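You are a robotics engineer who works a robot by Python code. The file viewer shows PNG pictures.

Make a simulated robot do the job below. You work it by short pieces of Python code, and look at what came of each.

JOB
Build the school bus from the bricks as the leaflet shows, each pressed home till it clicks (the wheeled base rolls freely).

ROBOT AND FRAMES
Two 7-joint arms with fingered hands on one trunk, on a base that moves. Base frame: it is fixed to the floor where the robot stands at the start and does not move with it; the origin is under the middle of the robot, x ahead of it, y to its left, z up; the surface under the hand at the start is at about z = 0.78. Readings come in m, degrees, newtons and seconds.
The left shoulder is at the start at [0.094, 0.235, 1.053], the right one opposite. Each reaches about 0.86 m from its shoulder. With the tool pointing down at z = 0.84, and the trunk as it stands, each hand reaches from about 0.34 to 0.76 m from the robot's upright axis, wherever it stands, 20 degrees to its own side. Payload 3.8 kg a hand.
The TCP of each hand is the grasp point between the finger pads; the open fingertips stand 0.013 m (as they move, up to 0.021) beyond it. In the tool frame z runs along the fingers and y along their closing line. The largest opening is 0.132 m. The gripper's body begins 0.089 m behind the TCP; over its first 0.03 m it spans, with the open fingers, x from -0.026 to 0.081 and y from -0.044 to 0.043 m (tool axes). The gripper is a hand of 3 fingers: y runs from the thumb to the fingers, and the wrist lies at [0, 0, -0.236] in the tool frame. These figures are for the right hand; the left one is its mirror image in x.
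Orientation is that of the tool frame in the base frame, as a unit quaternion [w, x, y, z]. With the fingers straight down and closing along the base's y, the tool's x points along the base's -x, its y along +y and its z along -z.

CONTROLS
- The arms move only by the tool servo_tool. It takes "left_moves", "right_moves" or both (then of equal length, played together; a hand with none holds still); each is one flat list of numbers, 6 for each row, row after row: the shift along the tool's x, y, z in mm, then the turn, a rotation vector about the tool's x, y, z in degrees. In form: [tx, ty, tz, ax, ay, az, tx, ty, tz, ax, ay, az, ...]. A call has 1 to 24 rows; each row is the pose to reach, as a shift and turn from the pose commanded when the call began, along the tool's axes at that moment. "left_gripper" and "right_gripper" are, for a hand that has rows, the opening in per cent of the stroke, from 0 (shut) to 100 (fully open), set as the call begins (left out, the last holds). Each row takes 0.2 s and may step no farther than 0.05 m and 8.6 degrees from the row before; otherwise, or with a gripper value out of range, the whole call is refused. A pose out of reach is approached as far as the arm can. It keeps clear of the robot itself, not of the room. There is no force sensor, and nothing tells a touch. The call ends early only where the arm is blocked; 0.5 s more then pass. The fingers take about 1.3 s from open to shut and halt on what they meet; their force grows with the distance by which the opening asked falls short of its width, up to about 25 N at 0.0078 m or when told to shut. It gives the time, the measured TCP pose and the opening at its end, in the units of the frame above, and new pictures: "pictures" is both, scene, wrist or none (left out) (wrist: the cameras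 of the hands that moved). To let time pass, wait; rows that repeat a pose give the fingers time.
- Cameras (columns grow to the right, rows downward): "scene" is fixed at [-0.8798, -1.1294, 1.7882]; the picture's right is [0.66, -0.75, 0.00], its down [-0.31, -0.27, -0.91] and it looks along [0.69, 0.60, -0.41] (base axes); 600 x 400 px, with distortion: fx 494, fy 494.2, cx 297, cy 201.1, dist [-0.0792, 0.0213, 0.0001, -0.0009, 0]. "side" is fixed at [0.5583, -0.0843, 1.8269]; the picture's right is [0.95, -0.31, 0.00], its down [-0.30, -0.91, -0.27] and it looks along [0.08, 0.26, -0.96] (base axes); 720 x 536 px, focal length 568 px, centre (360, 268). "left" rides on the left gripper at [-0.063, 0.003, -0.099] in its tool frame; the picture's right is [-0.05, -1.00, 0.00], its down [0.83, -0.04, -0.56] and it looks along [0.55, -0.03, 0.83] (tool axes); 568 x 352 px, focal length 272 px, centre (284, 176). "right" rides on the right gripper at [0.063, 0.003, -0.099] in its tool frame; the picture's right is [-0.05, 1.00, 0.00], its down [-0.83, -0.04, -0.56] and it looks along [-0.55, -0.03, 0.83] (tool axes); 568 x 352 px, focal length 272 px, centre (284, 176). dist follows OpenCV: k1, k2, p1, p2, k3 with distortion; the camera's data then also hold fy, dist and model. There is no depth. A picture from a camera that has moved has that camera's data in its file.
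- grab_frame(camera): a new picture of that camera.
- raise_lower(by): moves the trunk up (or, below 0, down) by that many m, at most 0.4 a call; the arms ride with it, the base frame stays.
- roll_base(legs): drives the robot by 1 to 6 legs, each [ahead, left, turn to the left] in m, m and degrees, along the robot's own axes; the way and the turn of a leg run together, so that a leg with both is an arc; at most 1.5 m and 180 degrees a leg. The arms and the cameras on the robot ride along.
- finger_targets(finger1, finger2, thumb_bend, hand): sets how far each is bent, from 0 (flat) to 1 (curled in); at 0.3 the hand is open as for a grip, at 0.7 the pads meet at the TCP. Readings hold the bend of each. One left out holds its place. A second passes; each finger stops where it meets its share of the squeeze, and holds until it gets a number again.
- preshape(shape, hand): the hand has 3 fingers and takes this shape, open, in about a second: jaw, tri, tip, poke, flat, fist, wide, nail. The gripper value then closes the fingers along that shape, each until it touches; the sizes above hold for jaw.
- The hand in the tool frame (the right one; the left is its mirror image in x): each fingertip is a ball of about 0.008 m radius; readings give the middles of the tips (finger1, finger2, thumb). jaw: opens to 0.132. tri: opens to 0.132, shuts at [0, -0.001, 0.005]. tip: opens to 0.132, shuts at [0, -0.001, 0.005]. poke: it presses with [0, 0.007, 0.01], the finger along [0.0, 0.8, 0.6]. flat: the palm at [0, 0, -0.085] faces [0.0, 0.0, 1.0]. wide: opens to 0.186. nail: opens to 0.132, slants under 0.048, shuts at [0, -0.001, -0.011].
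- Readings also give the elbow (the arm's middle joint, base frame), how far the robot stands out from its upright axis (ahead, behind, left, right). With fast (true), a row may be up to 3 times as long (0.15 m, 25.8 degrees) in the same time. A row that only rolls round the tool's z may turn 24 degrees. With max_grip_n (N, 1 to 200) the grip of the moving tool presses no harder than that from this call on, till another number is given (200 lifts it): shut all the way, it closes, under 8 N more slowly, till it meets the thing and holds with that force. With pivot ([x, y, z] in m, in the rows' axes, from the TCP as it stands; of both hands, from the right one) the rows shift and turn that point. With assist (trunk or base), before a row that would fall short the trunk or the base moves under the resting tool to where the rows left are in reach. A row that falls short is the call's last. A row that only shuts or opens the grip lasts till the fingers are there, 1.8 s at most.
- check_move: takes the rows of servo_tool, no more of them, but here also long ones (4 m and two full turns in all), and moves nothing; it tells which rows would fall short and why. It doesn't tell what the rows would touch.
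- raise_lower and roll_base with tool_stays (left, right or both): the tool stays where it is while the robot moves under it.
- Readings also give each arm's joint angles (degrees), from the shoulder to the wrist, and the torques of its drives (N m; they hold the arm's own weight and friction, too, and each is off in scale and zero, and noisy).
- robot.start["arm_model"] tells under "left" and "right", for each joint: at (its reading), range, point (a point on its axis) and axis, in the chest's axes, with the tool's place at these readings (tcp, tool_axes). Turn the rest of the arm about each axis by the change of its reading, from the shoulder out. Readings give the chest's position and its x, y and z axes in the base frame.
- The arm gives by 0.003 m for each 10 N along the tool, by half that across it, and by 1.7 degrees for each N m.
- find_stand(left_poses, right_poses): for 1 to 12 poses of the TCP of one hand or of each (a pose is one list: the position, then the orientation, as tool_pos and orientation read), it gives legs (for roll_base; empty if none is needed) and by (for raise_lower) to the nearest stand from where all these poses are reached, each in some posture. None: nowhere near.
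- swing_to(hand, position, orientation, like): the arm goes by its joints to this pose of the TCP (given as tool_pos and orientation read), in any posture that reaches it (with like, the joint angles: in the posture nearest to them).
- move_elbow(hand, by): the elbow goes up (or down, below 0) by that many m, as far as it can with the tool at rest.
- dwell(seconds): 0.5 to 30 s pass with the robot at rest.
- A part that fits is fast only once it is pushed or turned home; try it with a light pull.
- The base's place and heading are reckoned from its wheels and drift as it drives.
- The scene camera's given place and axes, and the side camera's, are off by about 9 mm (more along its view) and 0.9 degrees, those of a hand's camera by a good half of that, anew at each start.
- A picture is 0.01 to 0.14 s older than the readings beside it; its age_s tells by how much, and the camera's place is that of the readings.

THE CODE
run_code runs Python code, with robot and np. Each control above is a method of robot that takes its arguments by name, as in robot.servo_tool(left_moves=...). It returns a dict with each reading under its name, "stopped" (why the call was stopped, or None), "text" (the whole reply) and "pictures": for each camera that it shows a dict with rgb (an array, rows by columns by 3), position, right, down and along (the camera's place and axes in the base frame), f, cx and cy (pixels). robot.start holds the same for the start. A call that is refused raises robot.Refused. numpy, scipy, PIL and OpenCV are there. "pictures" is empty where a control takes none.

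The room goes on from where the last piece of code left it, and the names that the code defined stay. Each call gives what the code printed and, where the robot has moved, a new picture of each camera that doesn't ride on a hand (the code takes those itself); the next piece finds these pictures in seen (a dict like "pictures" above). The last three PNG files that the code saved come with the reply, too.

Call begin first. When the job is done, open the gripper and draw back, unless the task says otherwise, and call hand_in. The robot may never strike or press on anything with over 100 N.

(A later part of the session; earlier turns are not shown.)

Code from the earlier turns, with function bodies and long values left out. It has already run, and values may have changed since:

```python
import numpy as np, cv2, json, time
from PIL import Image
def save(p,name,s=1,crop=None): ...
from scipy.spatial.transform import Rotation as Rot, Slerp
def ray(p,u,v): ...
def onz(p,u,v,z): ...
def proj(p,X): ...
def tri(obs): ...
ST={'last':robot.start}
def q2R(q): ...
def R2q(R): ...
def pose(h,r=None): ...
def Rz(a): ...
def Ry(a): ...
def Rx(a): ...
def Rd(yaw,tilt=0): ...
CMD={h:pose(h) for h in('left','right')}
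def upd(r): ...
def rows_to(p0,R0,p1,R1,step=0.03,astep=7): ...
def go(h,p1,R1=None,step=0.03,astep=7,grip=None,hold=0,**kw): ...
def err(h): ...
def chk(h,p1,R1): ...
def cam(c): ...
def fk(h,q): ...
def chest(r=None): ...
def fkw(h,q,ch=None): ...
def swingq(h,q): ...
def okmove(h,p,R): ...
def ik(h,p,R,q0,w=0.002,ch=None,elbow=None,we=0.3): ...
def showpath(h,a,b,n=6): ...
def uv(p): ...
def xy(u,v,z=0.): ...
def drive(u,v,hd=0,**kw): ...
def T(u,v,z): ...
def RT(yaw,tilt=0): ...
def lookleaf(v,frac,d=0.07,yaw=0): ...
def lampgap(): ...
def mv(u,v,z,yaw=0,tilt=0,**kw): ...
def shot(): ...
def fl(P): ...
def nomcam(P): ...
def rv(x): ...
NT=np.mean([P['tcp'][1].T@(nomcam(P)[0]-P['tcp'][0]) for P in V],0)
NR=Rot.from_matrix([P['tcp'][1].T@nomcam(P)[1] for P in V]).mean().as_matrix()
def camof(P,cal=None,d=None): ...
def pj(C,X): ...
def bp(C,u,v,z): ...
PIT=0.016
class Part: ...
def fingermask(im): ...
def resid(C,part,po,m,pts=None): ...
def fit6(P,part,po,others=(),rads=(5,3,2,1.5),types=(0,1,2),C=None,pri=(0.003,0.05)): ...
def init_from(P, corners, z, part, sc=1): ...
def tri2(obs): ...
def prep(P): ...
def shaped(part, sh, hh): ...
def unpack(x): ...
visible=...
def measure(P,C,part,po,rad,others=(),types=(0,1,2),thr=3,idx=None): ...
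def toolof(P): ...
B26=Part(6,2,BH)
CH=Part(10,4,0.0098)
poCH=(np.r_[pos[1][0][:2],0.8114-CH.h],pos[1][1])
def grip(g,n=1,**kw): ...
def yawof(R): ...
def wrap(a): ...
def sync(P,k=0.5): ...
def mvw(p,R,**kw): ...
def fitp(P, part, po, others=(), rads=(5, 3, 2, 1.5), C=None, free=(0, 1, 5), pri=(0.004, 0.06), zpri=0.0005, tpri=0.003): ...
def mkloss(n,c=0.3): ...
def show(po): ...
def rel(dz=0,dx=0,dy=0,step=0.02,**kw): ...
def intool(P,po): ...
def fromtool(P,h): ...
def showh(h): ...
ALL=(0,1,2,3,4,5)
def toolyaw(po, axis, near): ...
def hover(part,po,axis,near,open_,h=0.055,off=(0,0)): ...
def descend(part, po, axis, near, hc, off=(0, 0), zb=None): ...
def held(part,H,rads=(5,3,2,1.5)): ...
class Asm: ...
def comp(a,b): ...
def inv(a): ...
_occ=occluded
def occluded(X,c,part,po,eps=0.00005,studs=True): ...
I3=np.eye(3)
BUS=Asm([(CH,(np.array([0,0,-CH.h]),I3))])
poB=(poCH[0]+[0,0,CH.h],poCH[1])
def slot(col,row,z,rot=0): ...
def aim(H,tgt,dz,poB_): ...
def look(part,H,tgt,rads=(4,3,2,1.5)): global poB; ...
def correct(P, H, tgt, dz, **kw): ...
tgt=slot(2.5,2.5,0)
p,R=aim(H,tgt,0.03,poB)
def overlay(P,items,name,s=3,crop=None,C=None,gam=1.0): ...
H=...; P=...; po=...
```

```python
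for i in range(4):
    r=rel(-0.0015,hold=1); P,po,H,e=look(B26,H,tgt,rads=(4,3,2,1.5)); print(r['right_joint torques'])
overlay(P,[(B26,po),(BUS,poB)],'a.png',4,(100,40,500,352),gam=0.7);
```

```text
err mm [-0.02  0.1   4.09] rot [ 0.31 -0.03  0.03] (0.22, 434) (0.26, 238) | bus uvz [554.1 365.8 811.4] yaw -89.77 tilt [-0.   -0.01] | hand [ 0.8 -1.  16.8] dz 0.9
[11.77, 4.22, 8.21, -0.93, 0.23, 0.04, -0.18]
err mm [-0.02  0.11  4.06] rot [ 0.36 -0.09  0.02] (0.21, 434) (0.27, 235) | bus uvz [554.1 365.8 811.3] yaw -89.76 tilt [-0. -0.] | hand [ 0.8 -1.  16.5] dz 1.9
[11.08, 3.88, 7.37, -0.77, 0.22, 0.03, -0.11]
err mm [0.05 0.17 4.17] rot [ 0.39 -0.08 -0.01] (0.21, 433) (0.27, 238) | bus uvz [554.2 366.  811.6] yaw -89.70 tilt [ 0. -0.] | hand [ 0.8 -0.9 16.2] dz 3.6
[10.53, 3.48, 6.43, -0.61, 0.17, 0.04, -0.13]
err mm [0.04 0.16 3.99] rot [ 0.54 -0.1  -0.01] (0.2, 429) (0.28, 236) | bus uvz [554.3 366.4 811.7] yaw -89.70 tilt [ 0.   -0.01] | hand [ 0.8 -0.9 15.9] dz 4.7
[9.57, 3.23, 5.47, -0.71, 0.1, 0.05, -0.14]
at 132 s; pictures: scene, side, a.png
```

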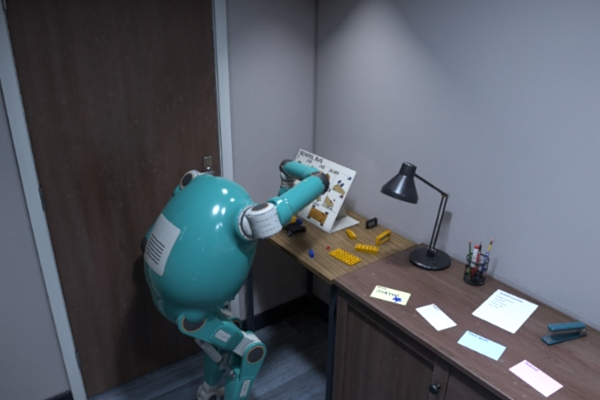

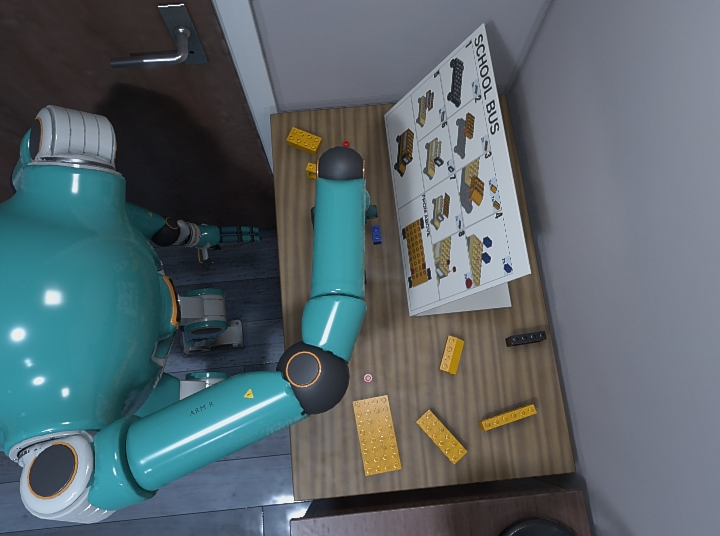

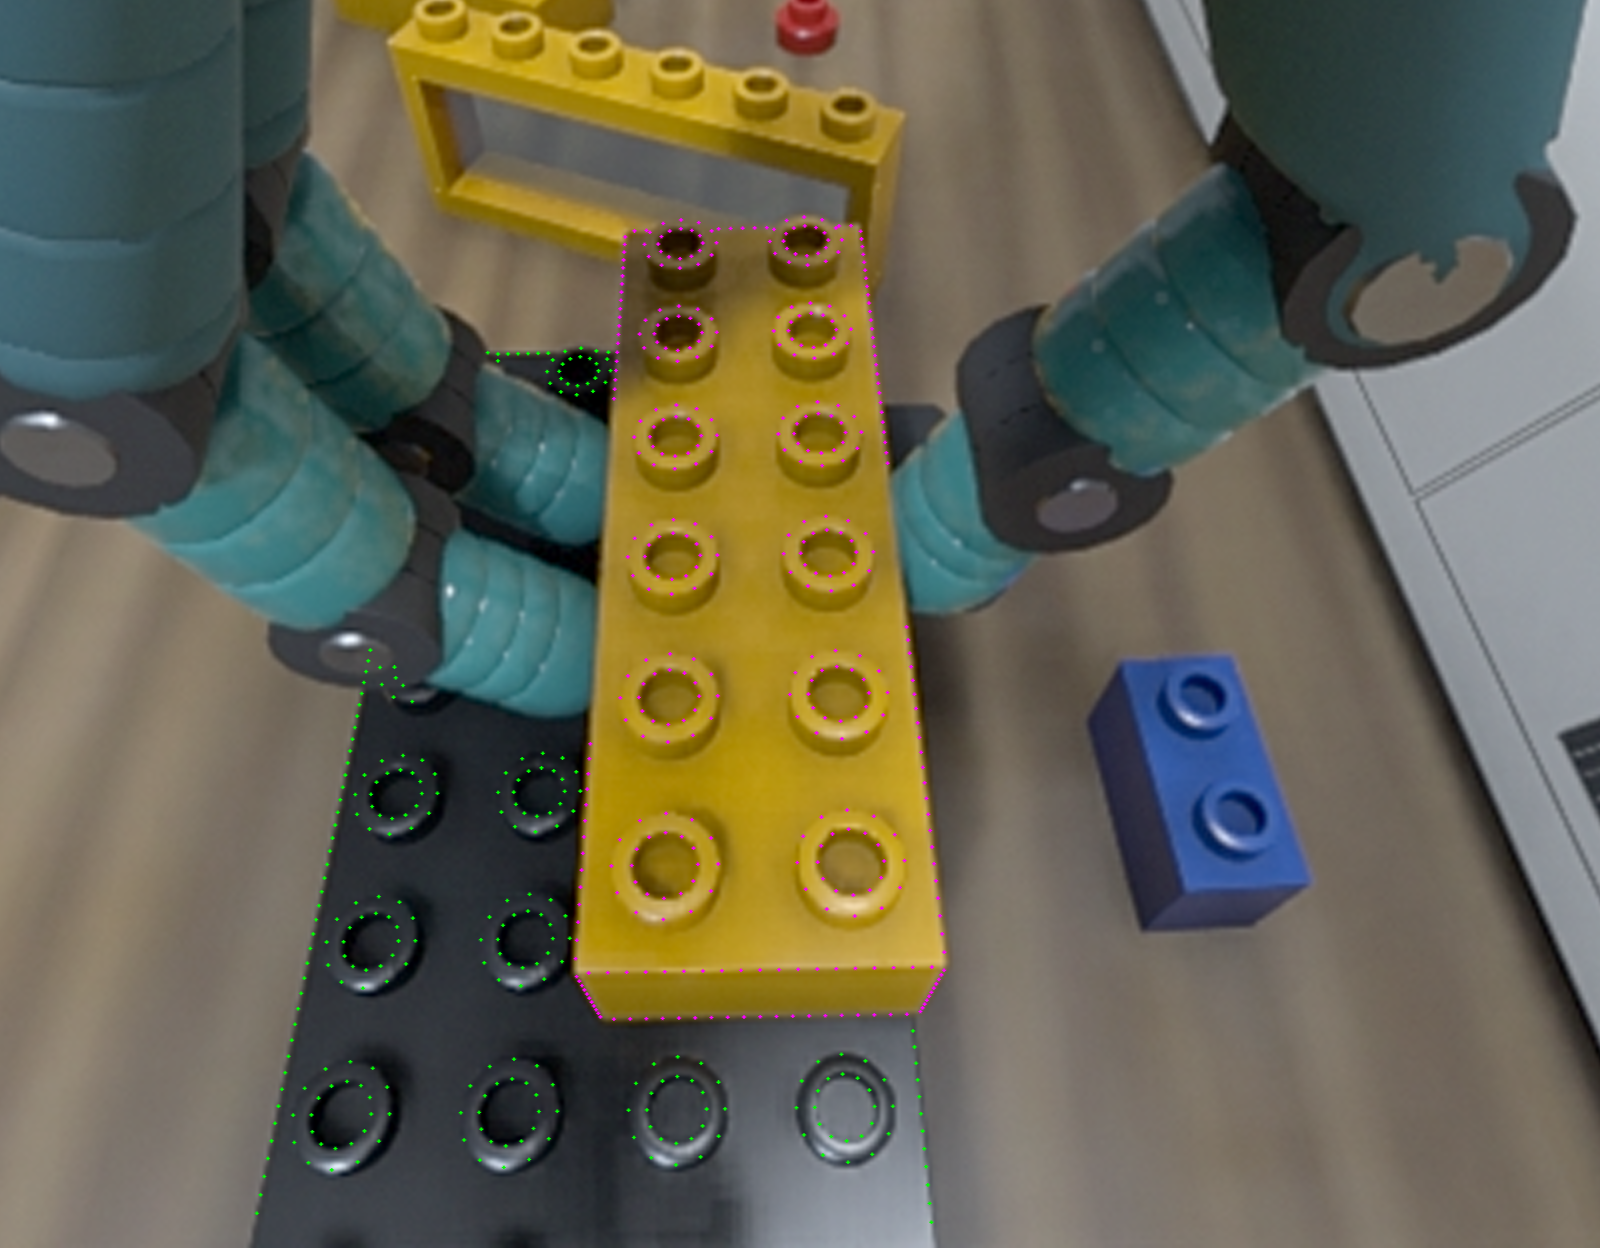

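```python
grip(0,1,max_grip_n=16); P,po,H,e=look(B26,H,tgt)
for i in range(4):
    r=rel(-0.002,hold=1); P,po,H,e=look(B26,H,tgt,rads=(6,4,3,2,1.5)); print(r['right_joint torques'],r['right_width'])
    if e[0][2]<0.001: break
overlay(P,[(B26,po),(BUS,poB)],'a.png',4,(100,40,500,352),gam=0.7);
print(r['text'][:200])
```

```text
err mm [0.07 0.17 4.02] rot [ 0.32 -0.06  0.02] (0.21, 434) (0.25, 235) | bus uvz [554.5 366.1 811.5] yaw -89.72 tilt [ 0.   -0.01] | hand [ 0.8 -1.  15.6] dz 4.2
err mm [-0.03  0.14  3.84] rot [ 0.23 -0.04  0.02] (0.22, 430) (0.23, 234) | bus uvz [554.5 366.6 811.6] yaw -89.75 tilt [-0.   -0.01] | hand [ 0.8 -1.  15.3] dz 5.8
[8.64, 2.9, 4.2, -0.4, 0.15, -0.03, -0.12] 0.0288
err mm [-0.12  0.04  3.38] rot [ 0.25 -0.15  0.  ] (0.2, 434) (0.26, 234) | bus uvz [554.7 365.6 811. ] yaw -89.78 tilt [-0.  0.] | hand [ 0.8 -1.  15. ] dz 6.5
[7.68, 3.31, 3.11, -0.04, 0.13, -0.03, -0.2] 0.0287
err mm [-0.09  0.03  3.31] rot [ 0.17 -0.14  0.04] (0.21, 432) (0.28, 230) | bus uvz [554.7 365.7 811. ] yaw -89.80 tilt [-0.  0.] | hand [ 0.8 -1.1 14.7] dz 8.1
[6.64, 2.49, 2.02, 0.23, 0.39, -0.08, -0.12] 0.0292
err mm [-0.03  0.07  3.43] rot [-0.02 -0.23  0.05] (0.22, 429) (0.23, 231) | bus uvz [554.2 366.6 811.4] yaw -89.76 tilt [-0. -0.] | hand [ 0.8 -1.1 14.4] dz 10.3
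[5.43, 1.38, 0.4, 0.1, 0.4, -0.11, -0.14] 0.0294
time: 135.0
left_tool_pos: [0.3871, 0.4704, 0.3519]
left_orientation: [0.194, 0.736, 0.608, 0.226]
left_width: 0.1319
left_shape: jaw
left_bend: [0.3, 0.3, 0.3]
left_fingertips: [[-0.0128, 0.0736, 0.0
at 135 s; pictures: scene, side, a.png
```

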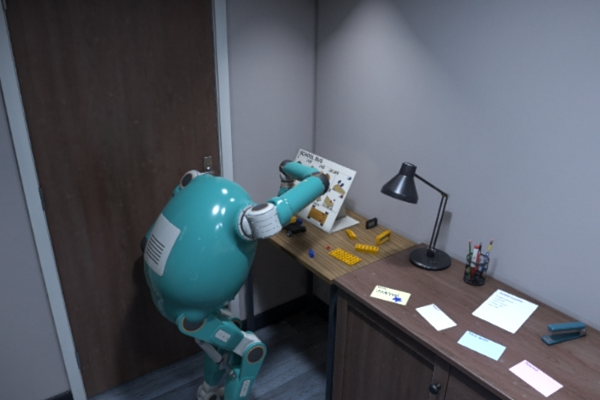

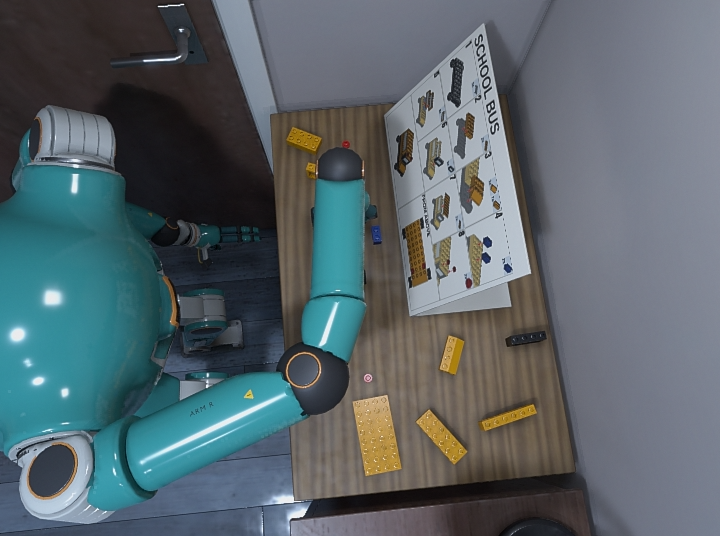

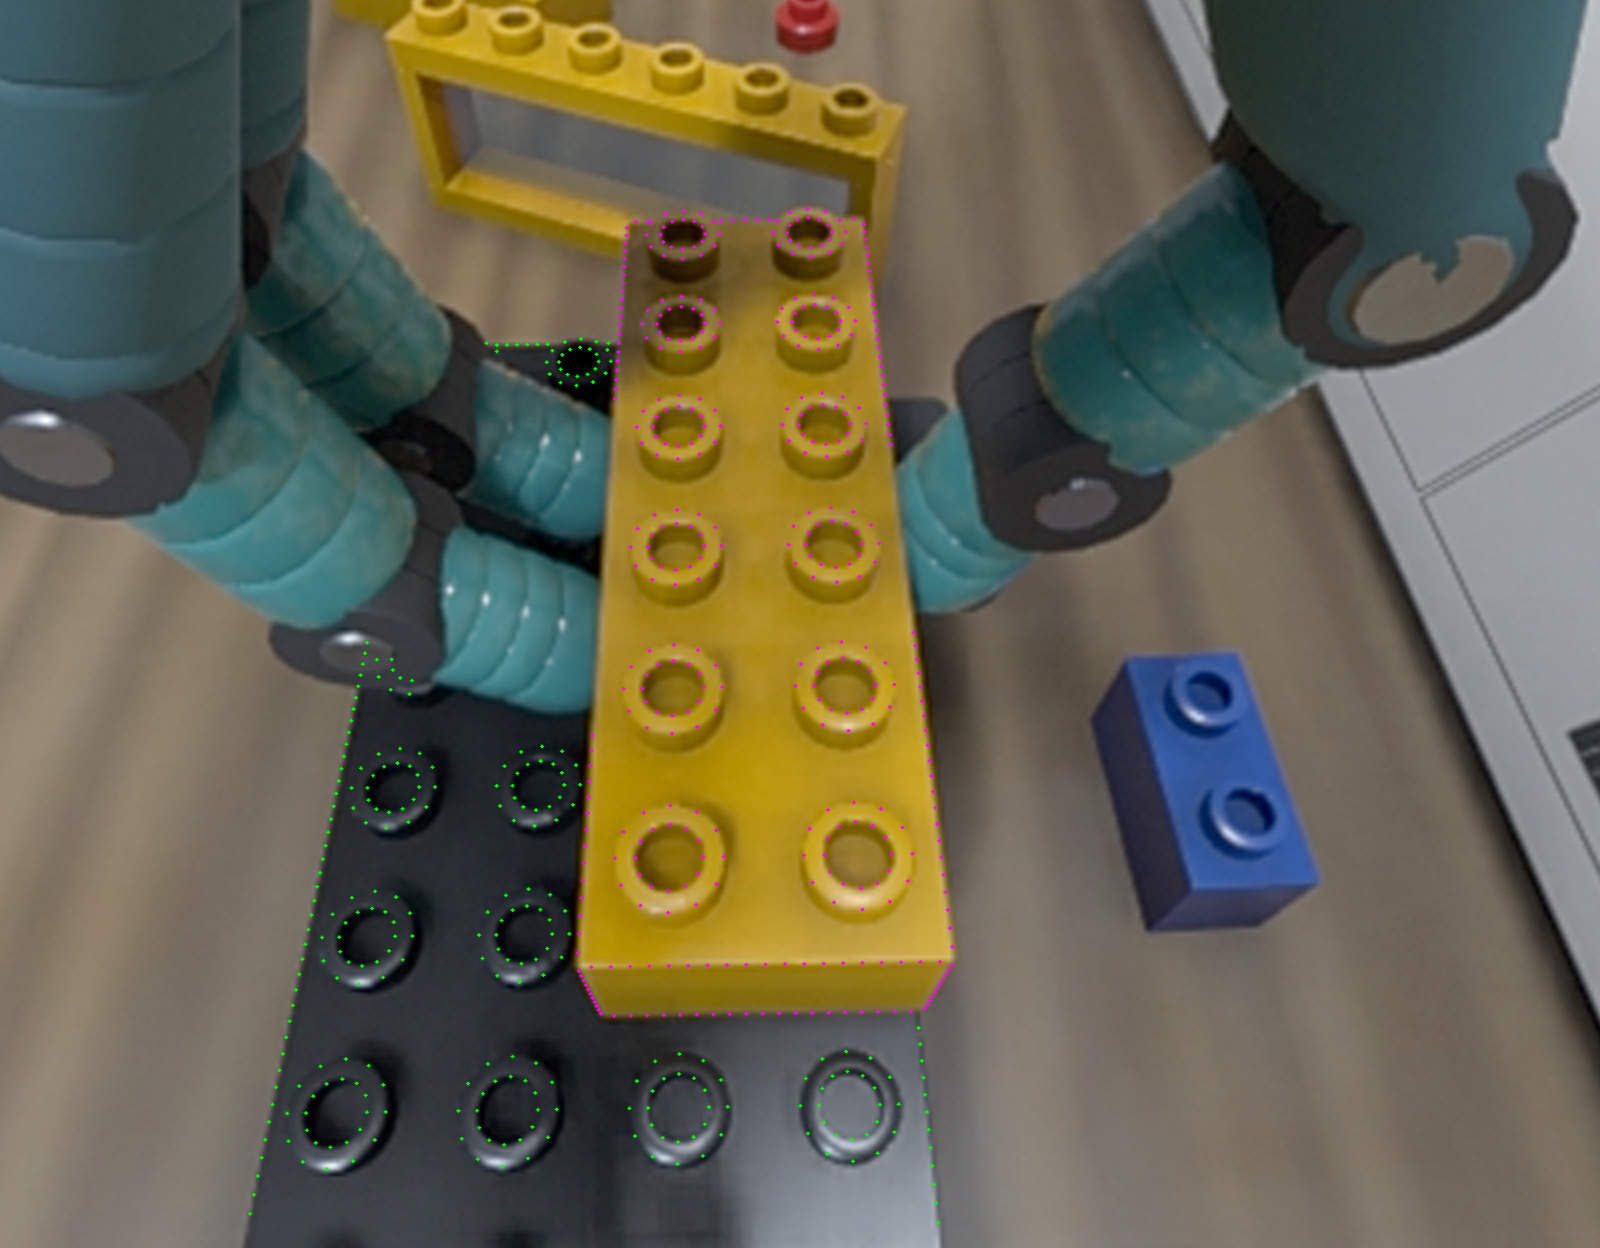

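```python
r=rel(0.0095,step=0.004,hold=1); P,po,H,e=look(B26,H,tgt)
grip(38,2); rel(0.03,step=0.015,hold=1)
def inspect(part,tgt,z0=0.002,rads=(5,3,2,1.5),P=None,name='a.png',crop=None,s=3,show_=True):
    global poB
    P=P or shot()
    b0=(np.r_[poB[0][:2],0.8114],Rz(yawof(poB[1])))
    g=lambda b:comp(b,(tgt[0]+[0,0,z0],tgt[1]))
    poB,q2=fitp(P,BUS,b0,others=[(part,g(b0))],rads=rads,zpri=0.0004,tpri=0.001)
    po,q1=fitp(P,part,g(poB),others=[(BUS,poB)],free=ALL,rads=rads)
    e=comp(inv(comp(poB,(tgt[0],I3))),(po[0],po[1]@tgt[1].T))
    print('seat mm',(e[0]*1000).round(2),'rot',Rot.from_matrix(e[1]).as_rotvec(degrees=True).round(2),q1,q2,'| bus',show(poB),'dz %.1f'%((toolof(P)[0][2]-CMD['right'][0][2])*1000))
    if name: overlay(P,[(part,po),(BUS,poB)],name,s,crop,gam=0.7)
    return P,po,e
P,po,e=inspect(B26,tgt,0.003)
```

```text
err mm [-0.05  0.07  3.5 ] rot [ 0.01 -0.09  0.07] (0.21, 436) (0.23, 232) | bus uvz [554.7 366.  811.4] yaw -89.84 tilt [-0.   -0.01] | hand [ 0.8 -0.9 15.5] dz 2.0
seat mm [0.04 0.05 3.74] rot [-0.09 -0.05  0.01] (0.24, 478) (0.27, 316) | bus uvz [553.6 366.4 811.6] yaw -88.58 tilt [-0.   -0.02] dz 0.2
at 139 s; pictures: scene, side, a.png
```

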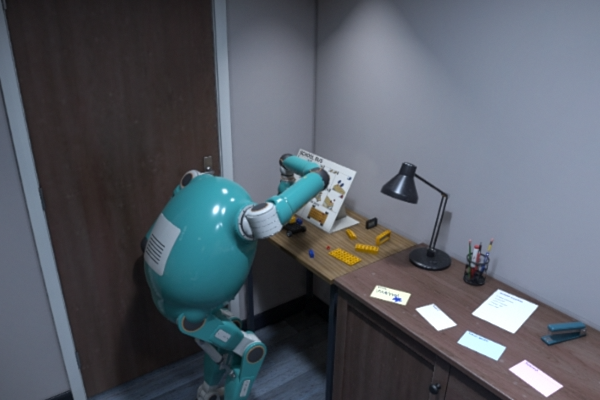

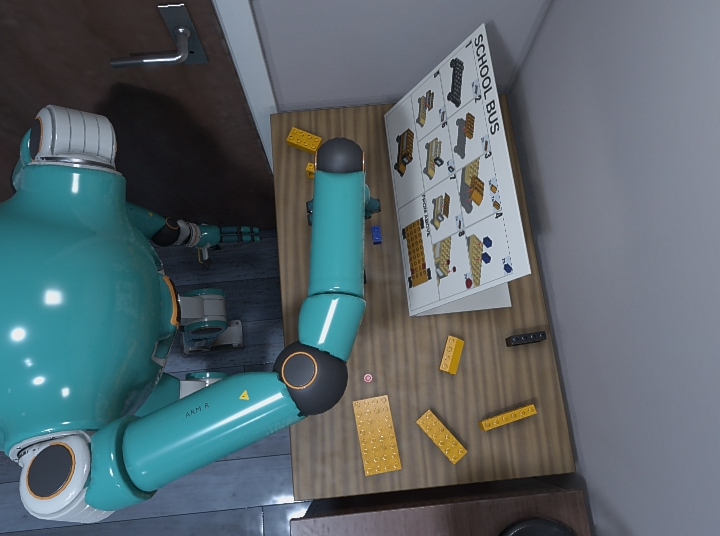

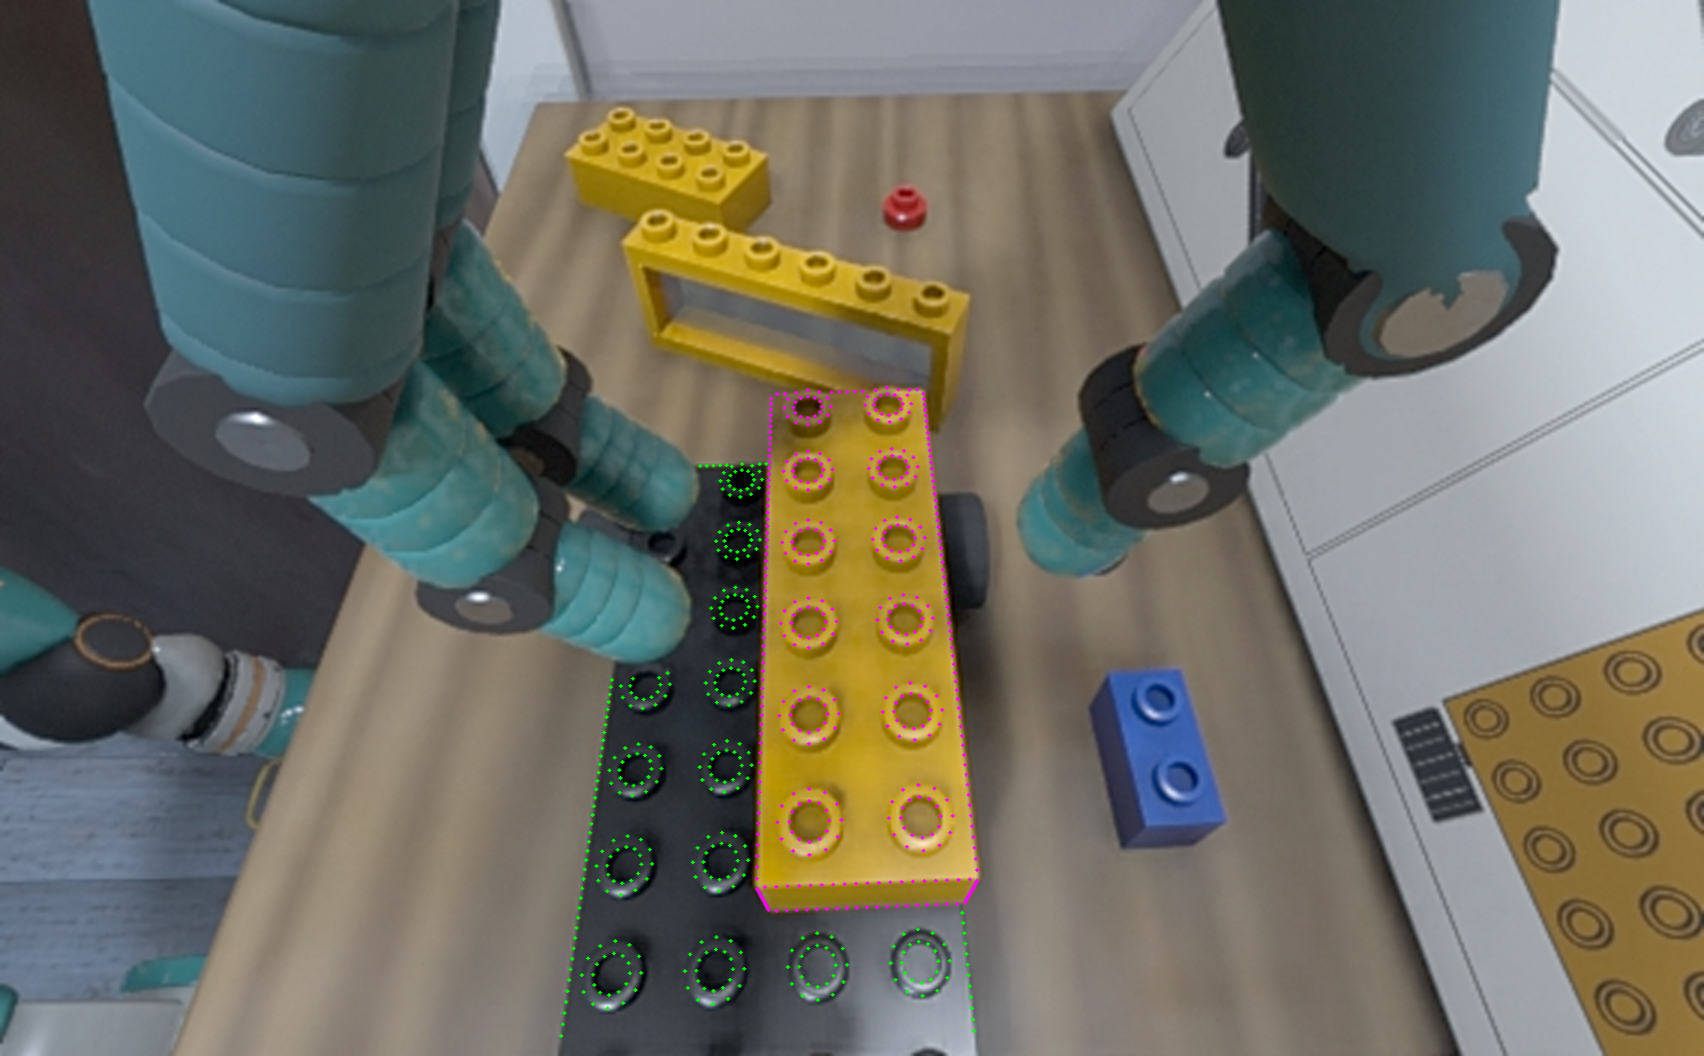

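```python
rel(0.01); grip(0,2,max_grip_n=8)
def busxy(col,row): return (poB[0]+poB[1]@slot(col,row,0)[0])[:2]
c=busxy(2.5,2.5); ty=yawof(poB[1])+180
mvw([c[0],c[1],0.855],Rd(ty),hold=2); P,po,e=inspect(B26,tgt,0.0037,name=None); sync(P)
mvw([c[0],c[1],0.851],Rd(ty),hold=1)
z0=0.0037
for i in range(8):
    r=rel(-0.003,hold=1); P,po,e=inspect(B26,tgt,z0,rads=(7,5,3,2,1.5)); z0=e[0][2]
    print('   ',r['right_tool_pos'],r['right_joint torques'][:4],r['right_fingertips'])
    if z0<0.0008 or r['right_tool_pos'][2]-CMD['right'][0][2]>0.0155: break
```

```text
seat mm [-0.11 -0.01  3.53] rot [-0.07 -0.02  0.04] (0.23, 266) (0.25, 286) | bus uvz [553.  366.1 810.9] yaw -88.53 tilt [-0. -0.] dz -0.5
seat mm [-0.04 -0.01  3.83] rot [-0.15  0.07  0.07] (0.22, 272) (0.26, 279) | bus uvz [552.7 367.5 811.4] yaw -88.49 tilt [ 0. -0.] dz 3.7
    [0.643, 0.2654, 0.8518] [9.96, 3.88, 5.75, -0.44] [[0.0123, 0.0043, 0.0049], [-0.0117, 0.0036, 0.0046], [-0.0005, -0.0032, 0.0032]]
seat mm [-0.03  0.01  3.84] rot [-0.1   0.02  0.1 ] (0.26, 272) (0.23, 282) | bus uvz [552.5 366.9 811.2] yaw -88.56 tilt [-0. -0.] dz 6.1
    [0.6431, 0.2651, 0.8516] [8.36, 3.07, 4.15, 0.21] [[0.0123, 0.0043, 0.0049], [-0.0117, 0.0036, 0.0046], [-0.0005, -0.0032, 0.0032]]
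seat mm [-0.1  -0.04  3.6 ] rot [-0.31  0.05  0.11] (0.23, 270) (0.27, 277) | bus uvz [552.6 366.8 810.9] yaw -88.60 tilt [-0. -0.] dz 8.2
    [0.6428, 0.2646, 0.8506] [6.64, 2.02, 2.18, 0.28] [[0.0123, 0.0043, 0.0049], [-0.0117, 0.0036, 0.0046], [-0.0004, -0.002, 0.0018]]
seat mm [-0.11 -0.06  3.55] rot [-0.48 -0.11  0.1 ] (0.22, 275) (0.26, 282) | bus uvz [552.7 367.4 811.2] yaw -88.60 tilt [-0. -0.] dz 10.9
    [0.6445, 0.265, 0.8499] [5.14, 0.75, 0.81, 0.8] [[0.0116, 0.0036, 0.0036], [-0.0117, 0.0036, 0.0046], [-0.001, -0.0015, 0.0008]]
seat mm [-0.08 -0.04  3.47] rot [-0.45 -0.27  0.09] (0.24, 269) (0.24, 278) | bus uvz [552.7 367.6 811.2] yaw -88.59 tilt [-0. -0.] dz 13.6
    [0.6446, 0.2652, 0.8496] [3.53, 0.02, -1.09, 0.98] [[0.0127, 0.0023, 0.0048], [-0.0117, 0.0036, 0.0046], [-0.001, -0.0015, 0.0008]]
seat mm [0.05 0.08 2.08] rot [-0.06 -1.21  0.01] (0.23, 266) (0.26, 280) | bus uvz [552.7 367.3 811.7] yaw -88.50 tilt [-0.  0.] dz 15.3
    [0.6449, 0.2647, 0.8492] [3.13, -0.59, -1.7, 1.41] [[0.0111, 0.0025, 0.0042], [-0.0117, 0.0036, 0.0046], [-0.001, -0.0015, 0.0008]]
at 154 s; pictures: scene, side, a.png
```

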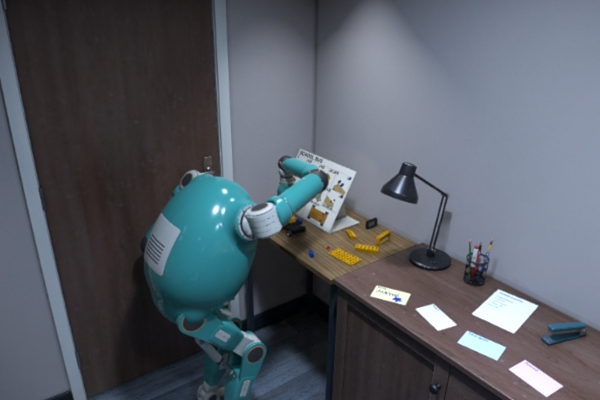

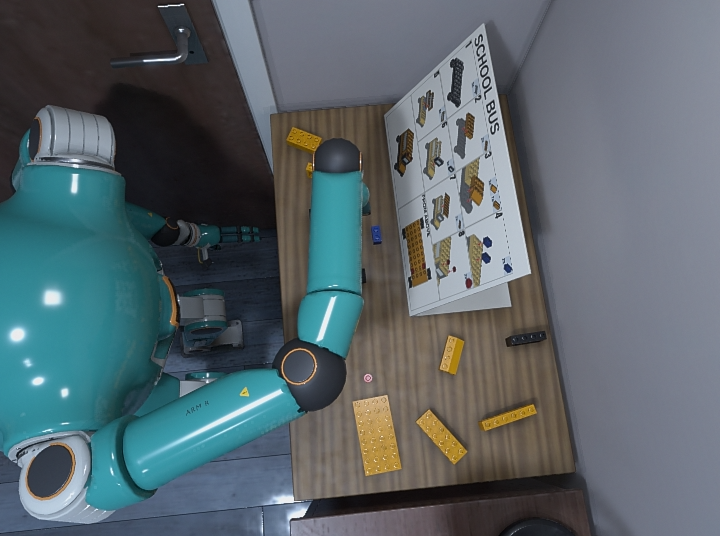

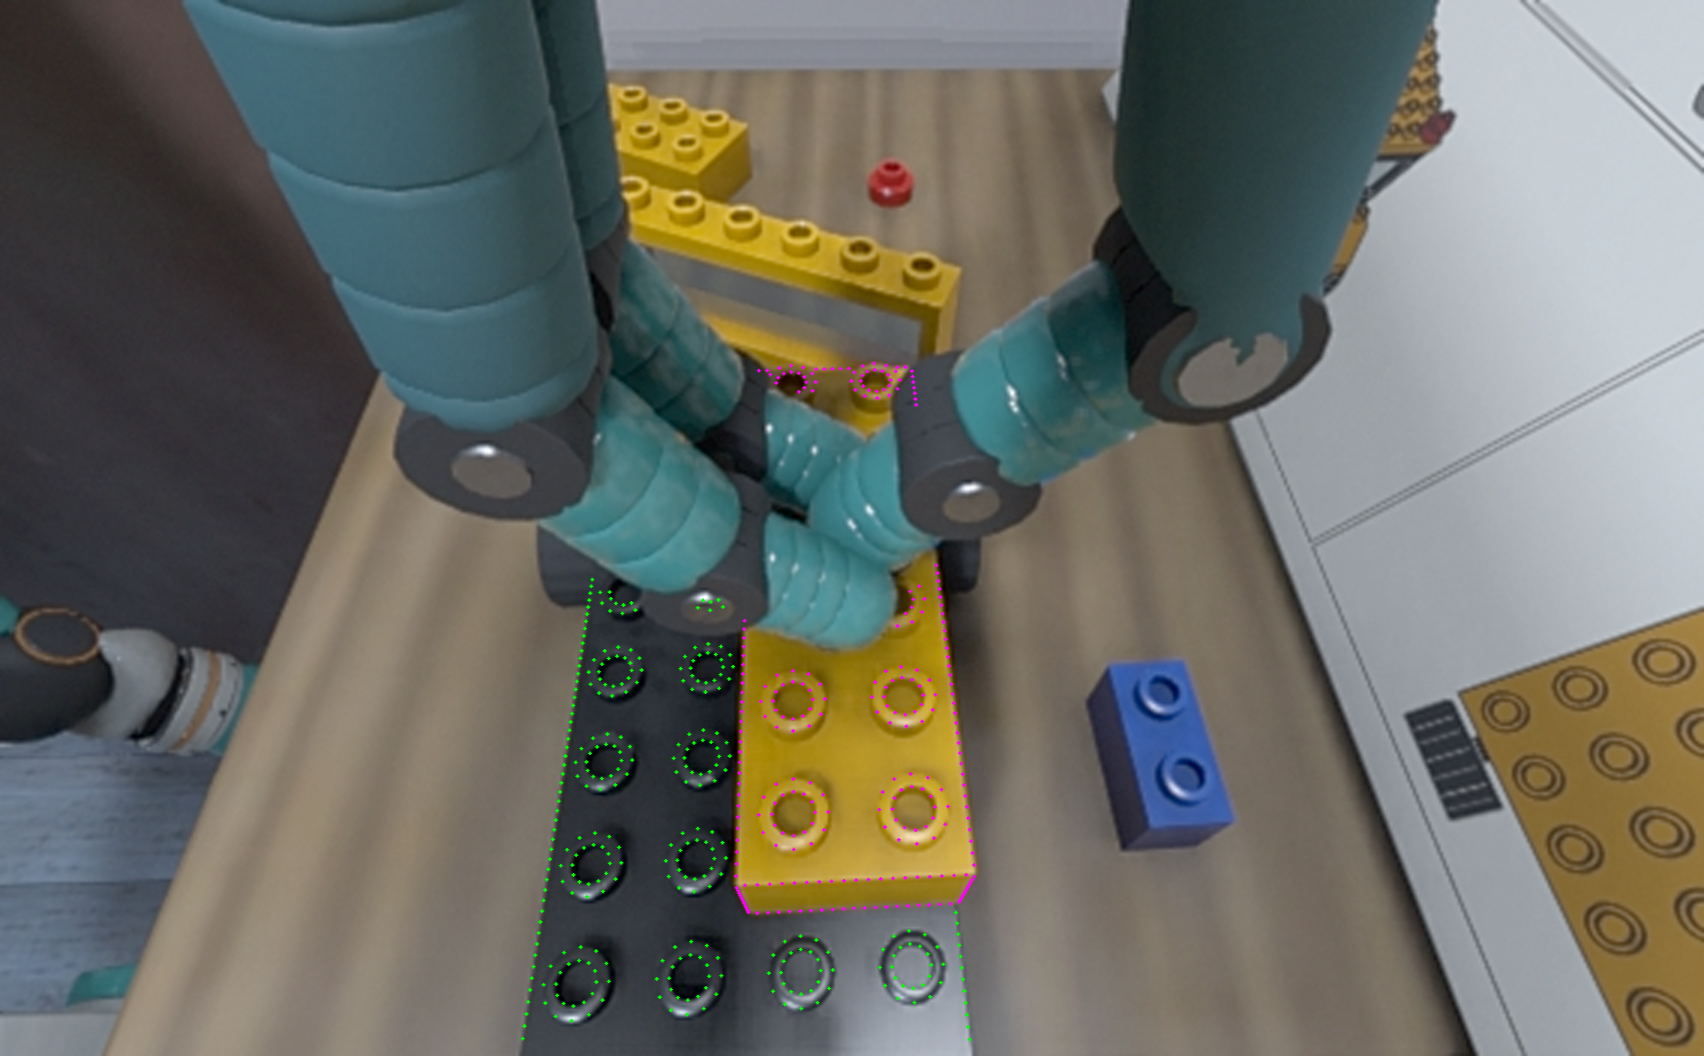

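```python
def Jz():
    q=np.array(ST['last']['right_joint angles']); J=[]
    for i in range(7):
        d=np.zeros(7);d[i]=0.5; J.append((fkw('right',q+d)[0]-fkw('right',q-d)[0])/np.radians(1))
    return np.array(J)
J=Jz(); print(J[:,2]); print((np.array([12.3,4.5,8.9,-1.05])-r['right_joint torques'][:4])/J[:4,2])
for i in range(3):
    r=rel(-0.002,hold=2); P,po,e=inspect(B26,tgt,z0,rads=(7,5,3,2,1.5)); z0=e[0][2]
    print('   ',r['right_tool_pos'],r['right_joint torques'][:4])
    if z0<0.0004 or r['right_tool_pos'][2]-CMD['right'][0][2]>0.018: break
```

```text
[ 0.4272  0.1649  0.2997 -0.0626 -0.0032  0.0033 -0.    ]
[21.4659 30.8711 35.3649 39.319 ]
seat mm [-0.11 -0.    0.58] rot [-0.1   0.08  0.03] (0.25, 280) (0.25, 272) | bus uvz [553.2 369.1 811.1] yaw -88.49 tilt [-0. -0.] dz 14.0
    [0.6434, 0.2661, 0.8452] [3.33, 0.56, -1.84, 0.33]
seat mm [-0.04  0.04  0.64] rot [-0.12  0.01 -0.01] (0.26, 277) (0.27, 275) | bus uvz [552.3 368.7 811.2] yaw -88.48 tilt [-0. -0.] dz 15.9
    [0.6423, 0.266, 0.8455] [2.0, 0.09, -3.63, 0.38]
seat mm [-0.06  0.    0.62] rot [-0.19  0.03  0.04] (0.25, 276) (0.26, 276) | bus uvz [552.3 369.  811.1] yaw -88.51 tilt [-0. -0.] dz 17.7
    [0.6423, 0.2663, 0.8453] [0.75, -0.02, -5.38, 0.24]
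at 156 s; pictures: scene, side, a.png
```

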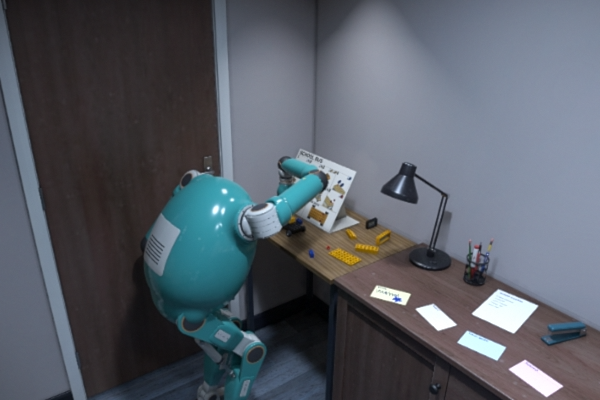

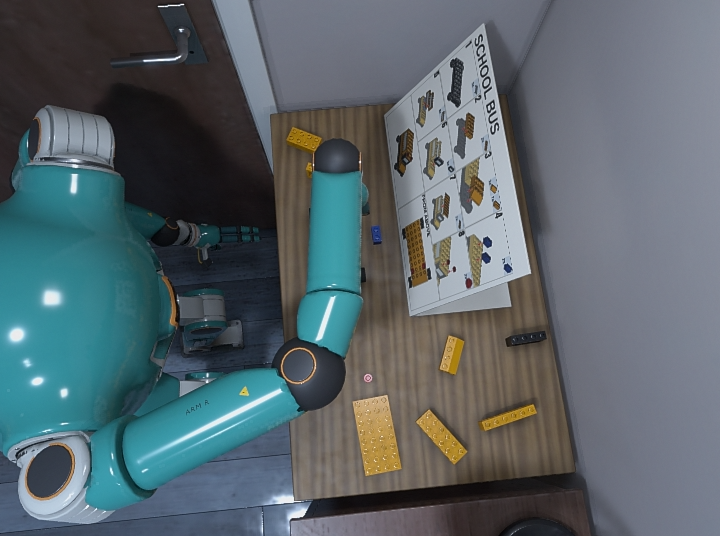

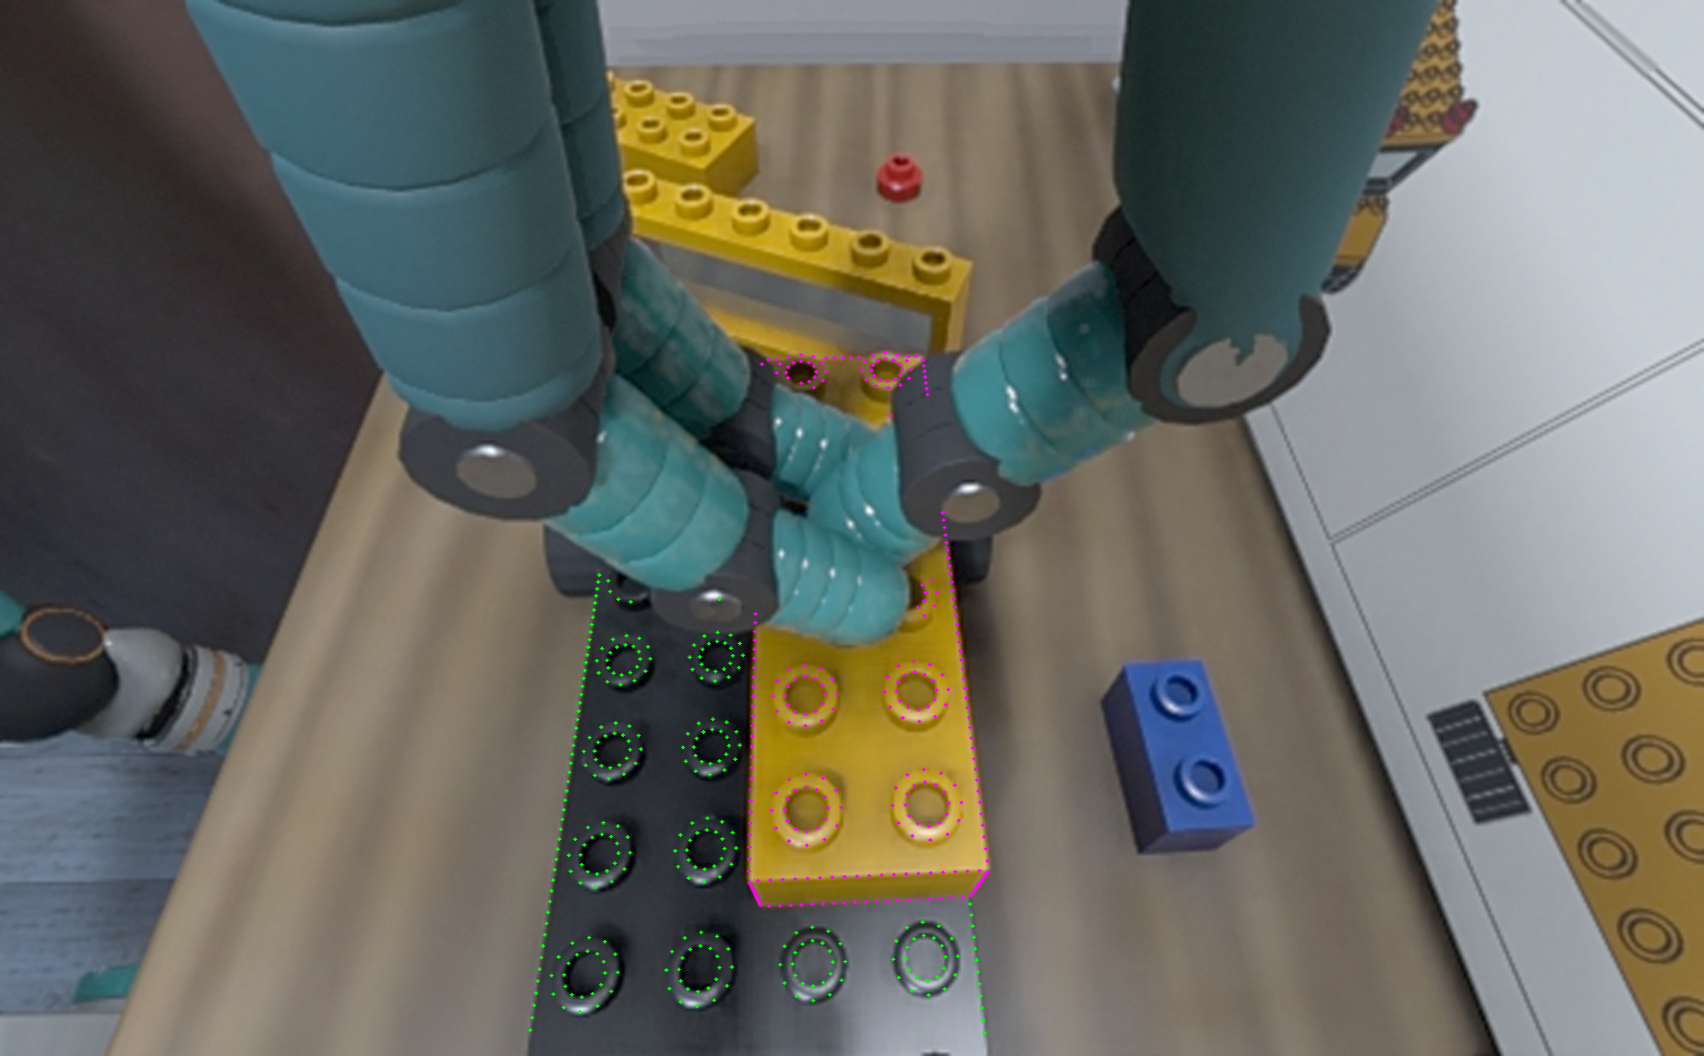

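```python
rel(0.05,step=0.008); grip(100,1)
b=uv(poB[0])
mv(b[0]+0.02,b[1]+0.02,0.88,0,0)
mv(b[0]+0.03,b[1]+0.02,0.855,0,35,hold=2)
P,po,e=inspect(B26,tgt,0.0003,name='b.png',crop=(140,130,440,300),s=5)
save(255*(P['im']/255.)**0.6,'x.png') if False else None
def zoom(P,name,crop,s,gam=0.6): prep(P); save((255*(P['im']/255.)**gam).astype(np.uint8),name,s,crop)
zoom(P,'a.png',(140,130,440,300),5)
```

```text
seat mm [0.01 0.27 0.07] rot [ 0.32 -0.06 -0.13] (0.25, 422) (0.25, 546) | bus uvz [552.5 368.2 811.8] yaw -88.47 tilt [0.01 0.  ] dz -0.3
at 164 s; pictures: scene, side, b.png, a.png
```

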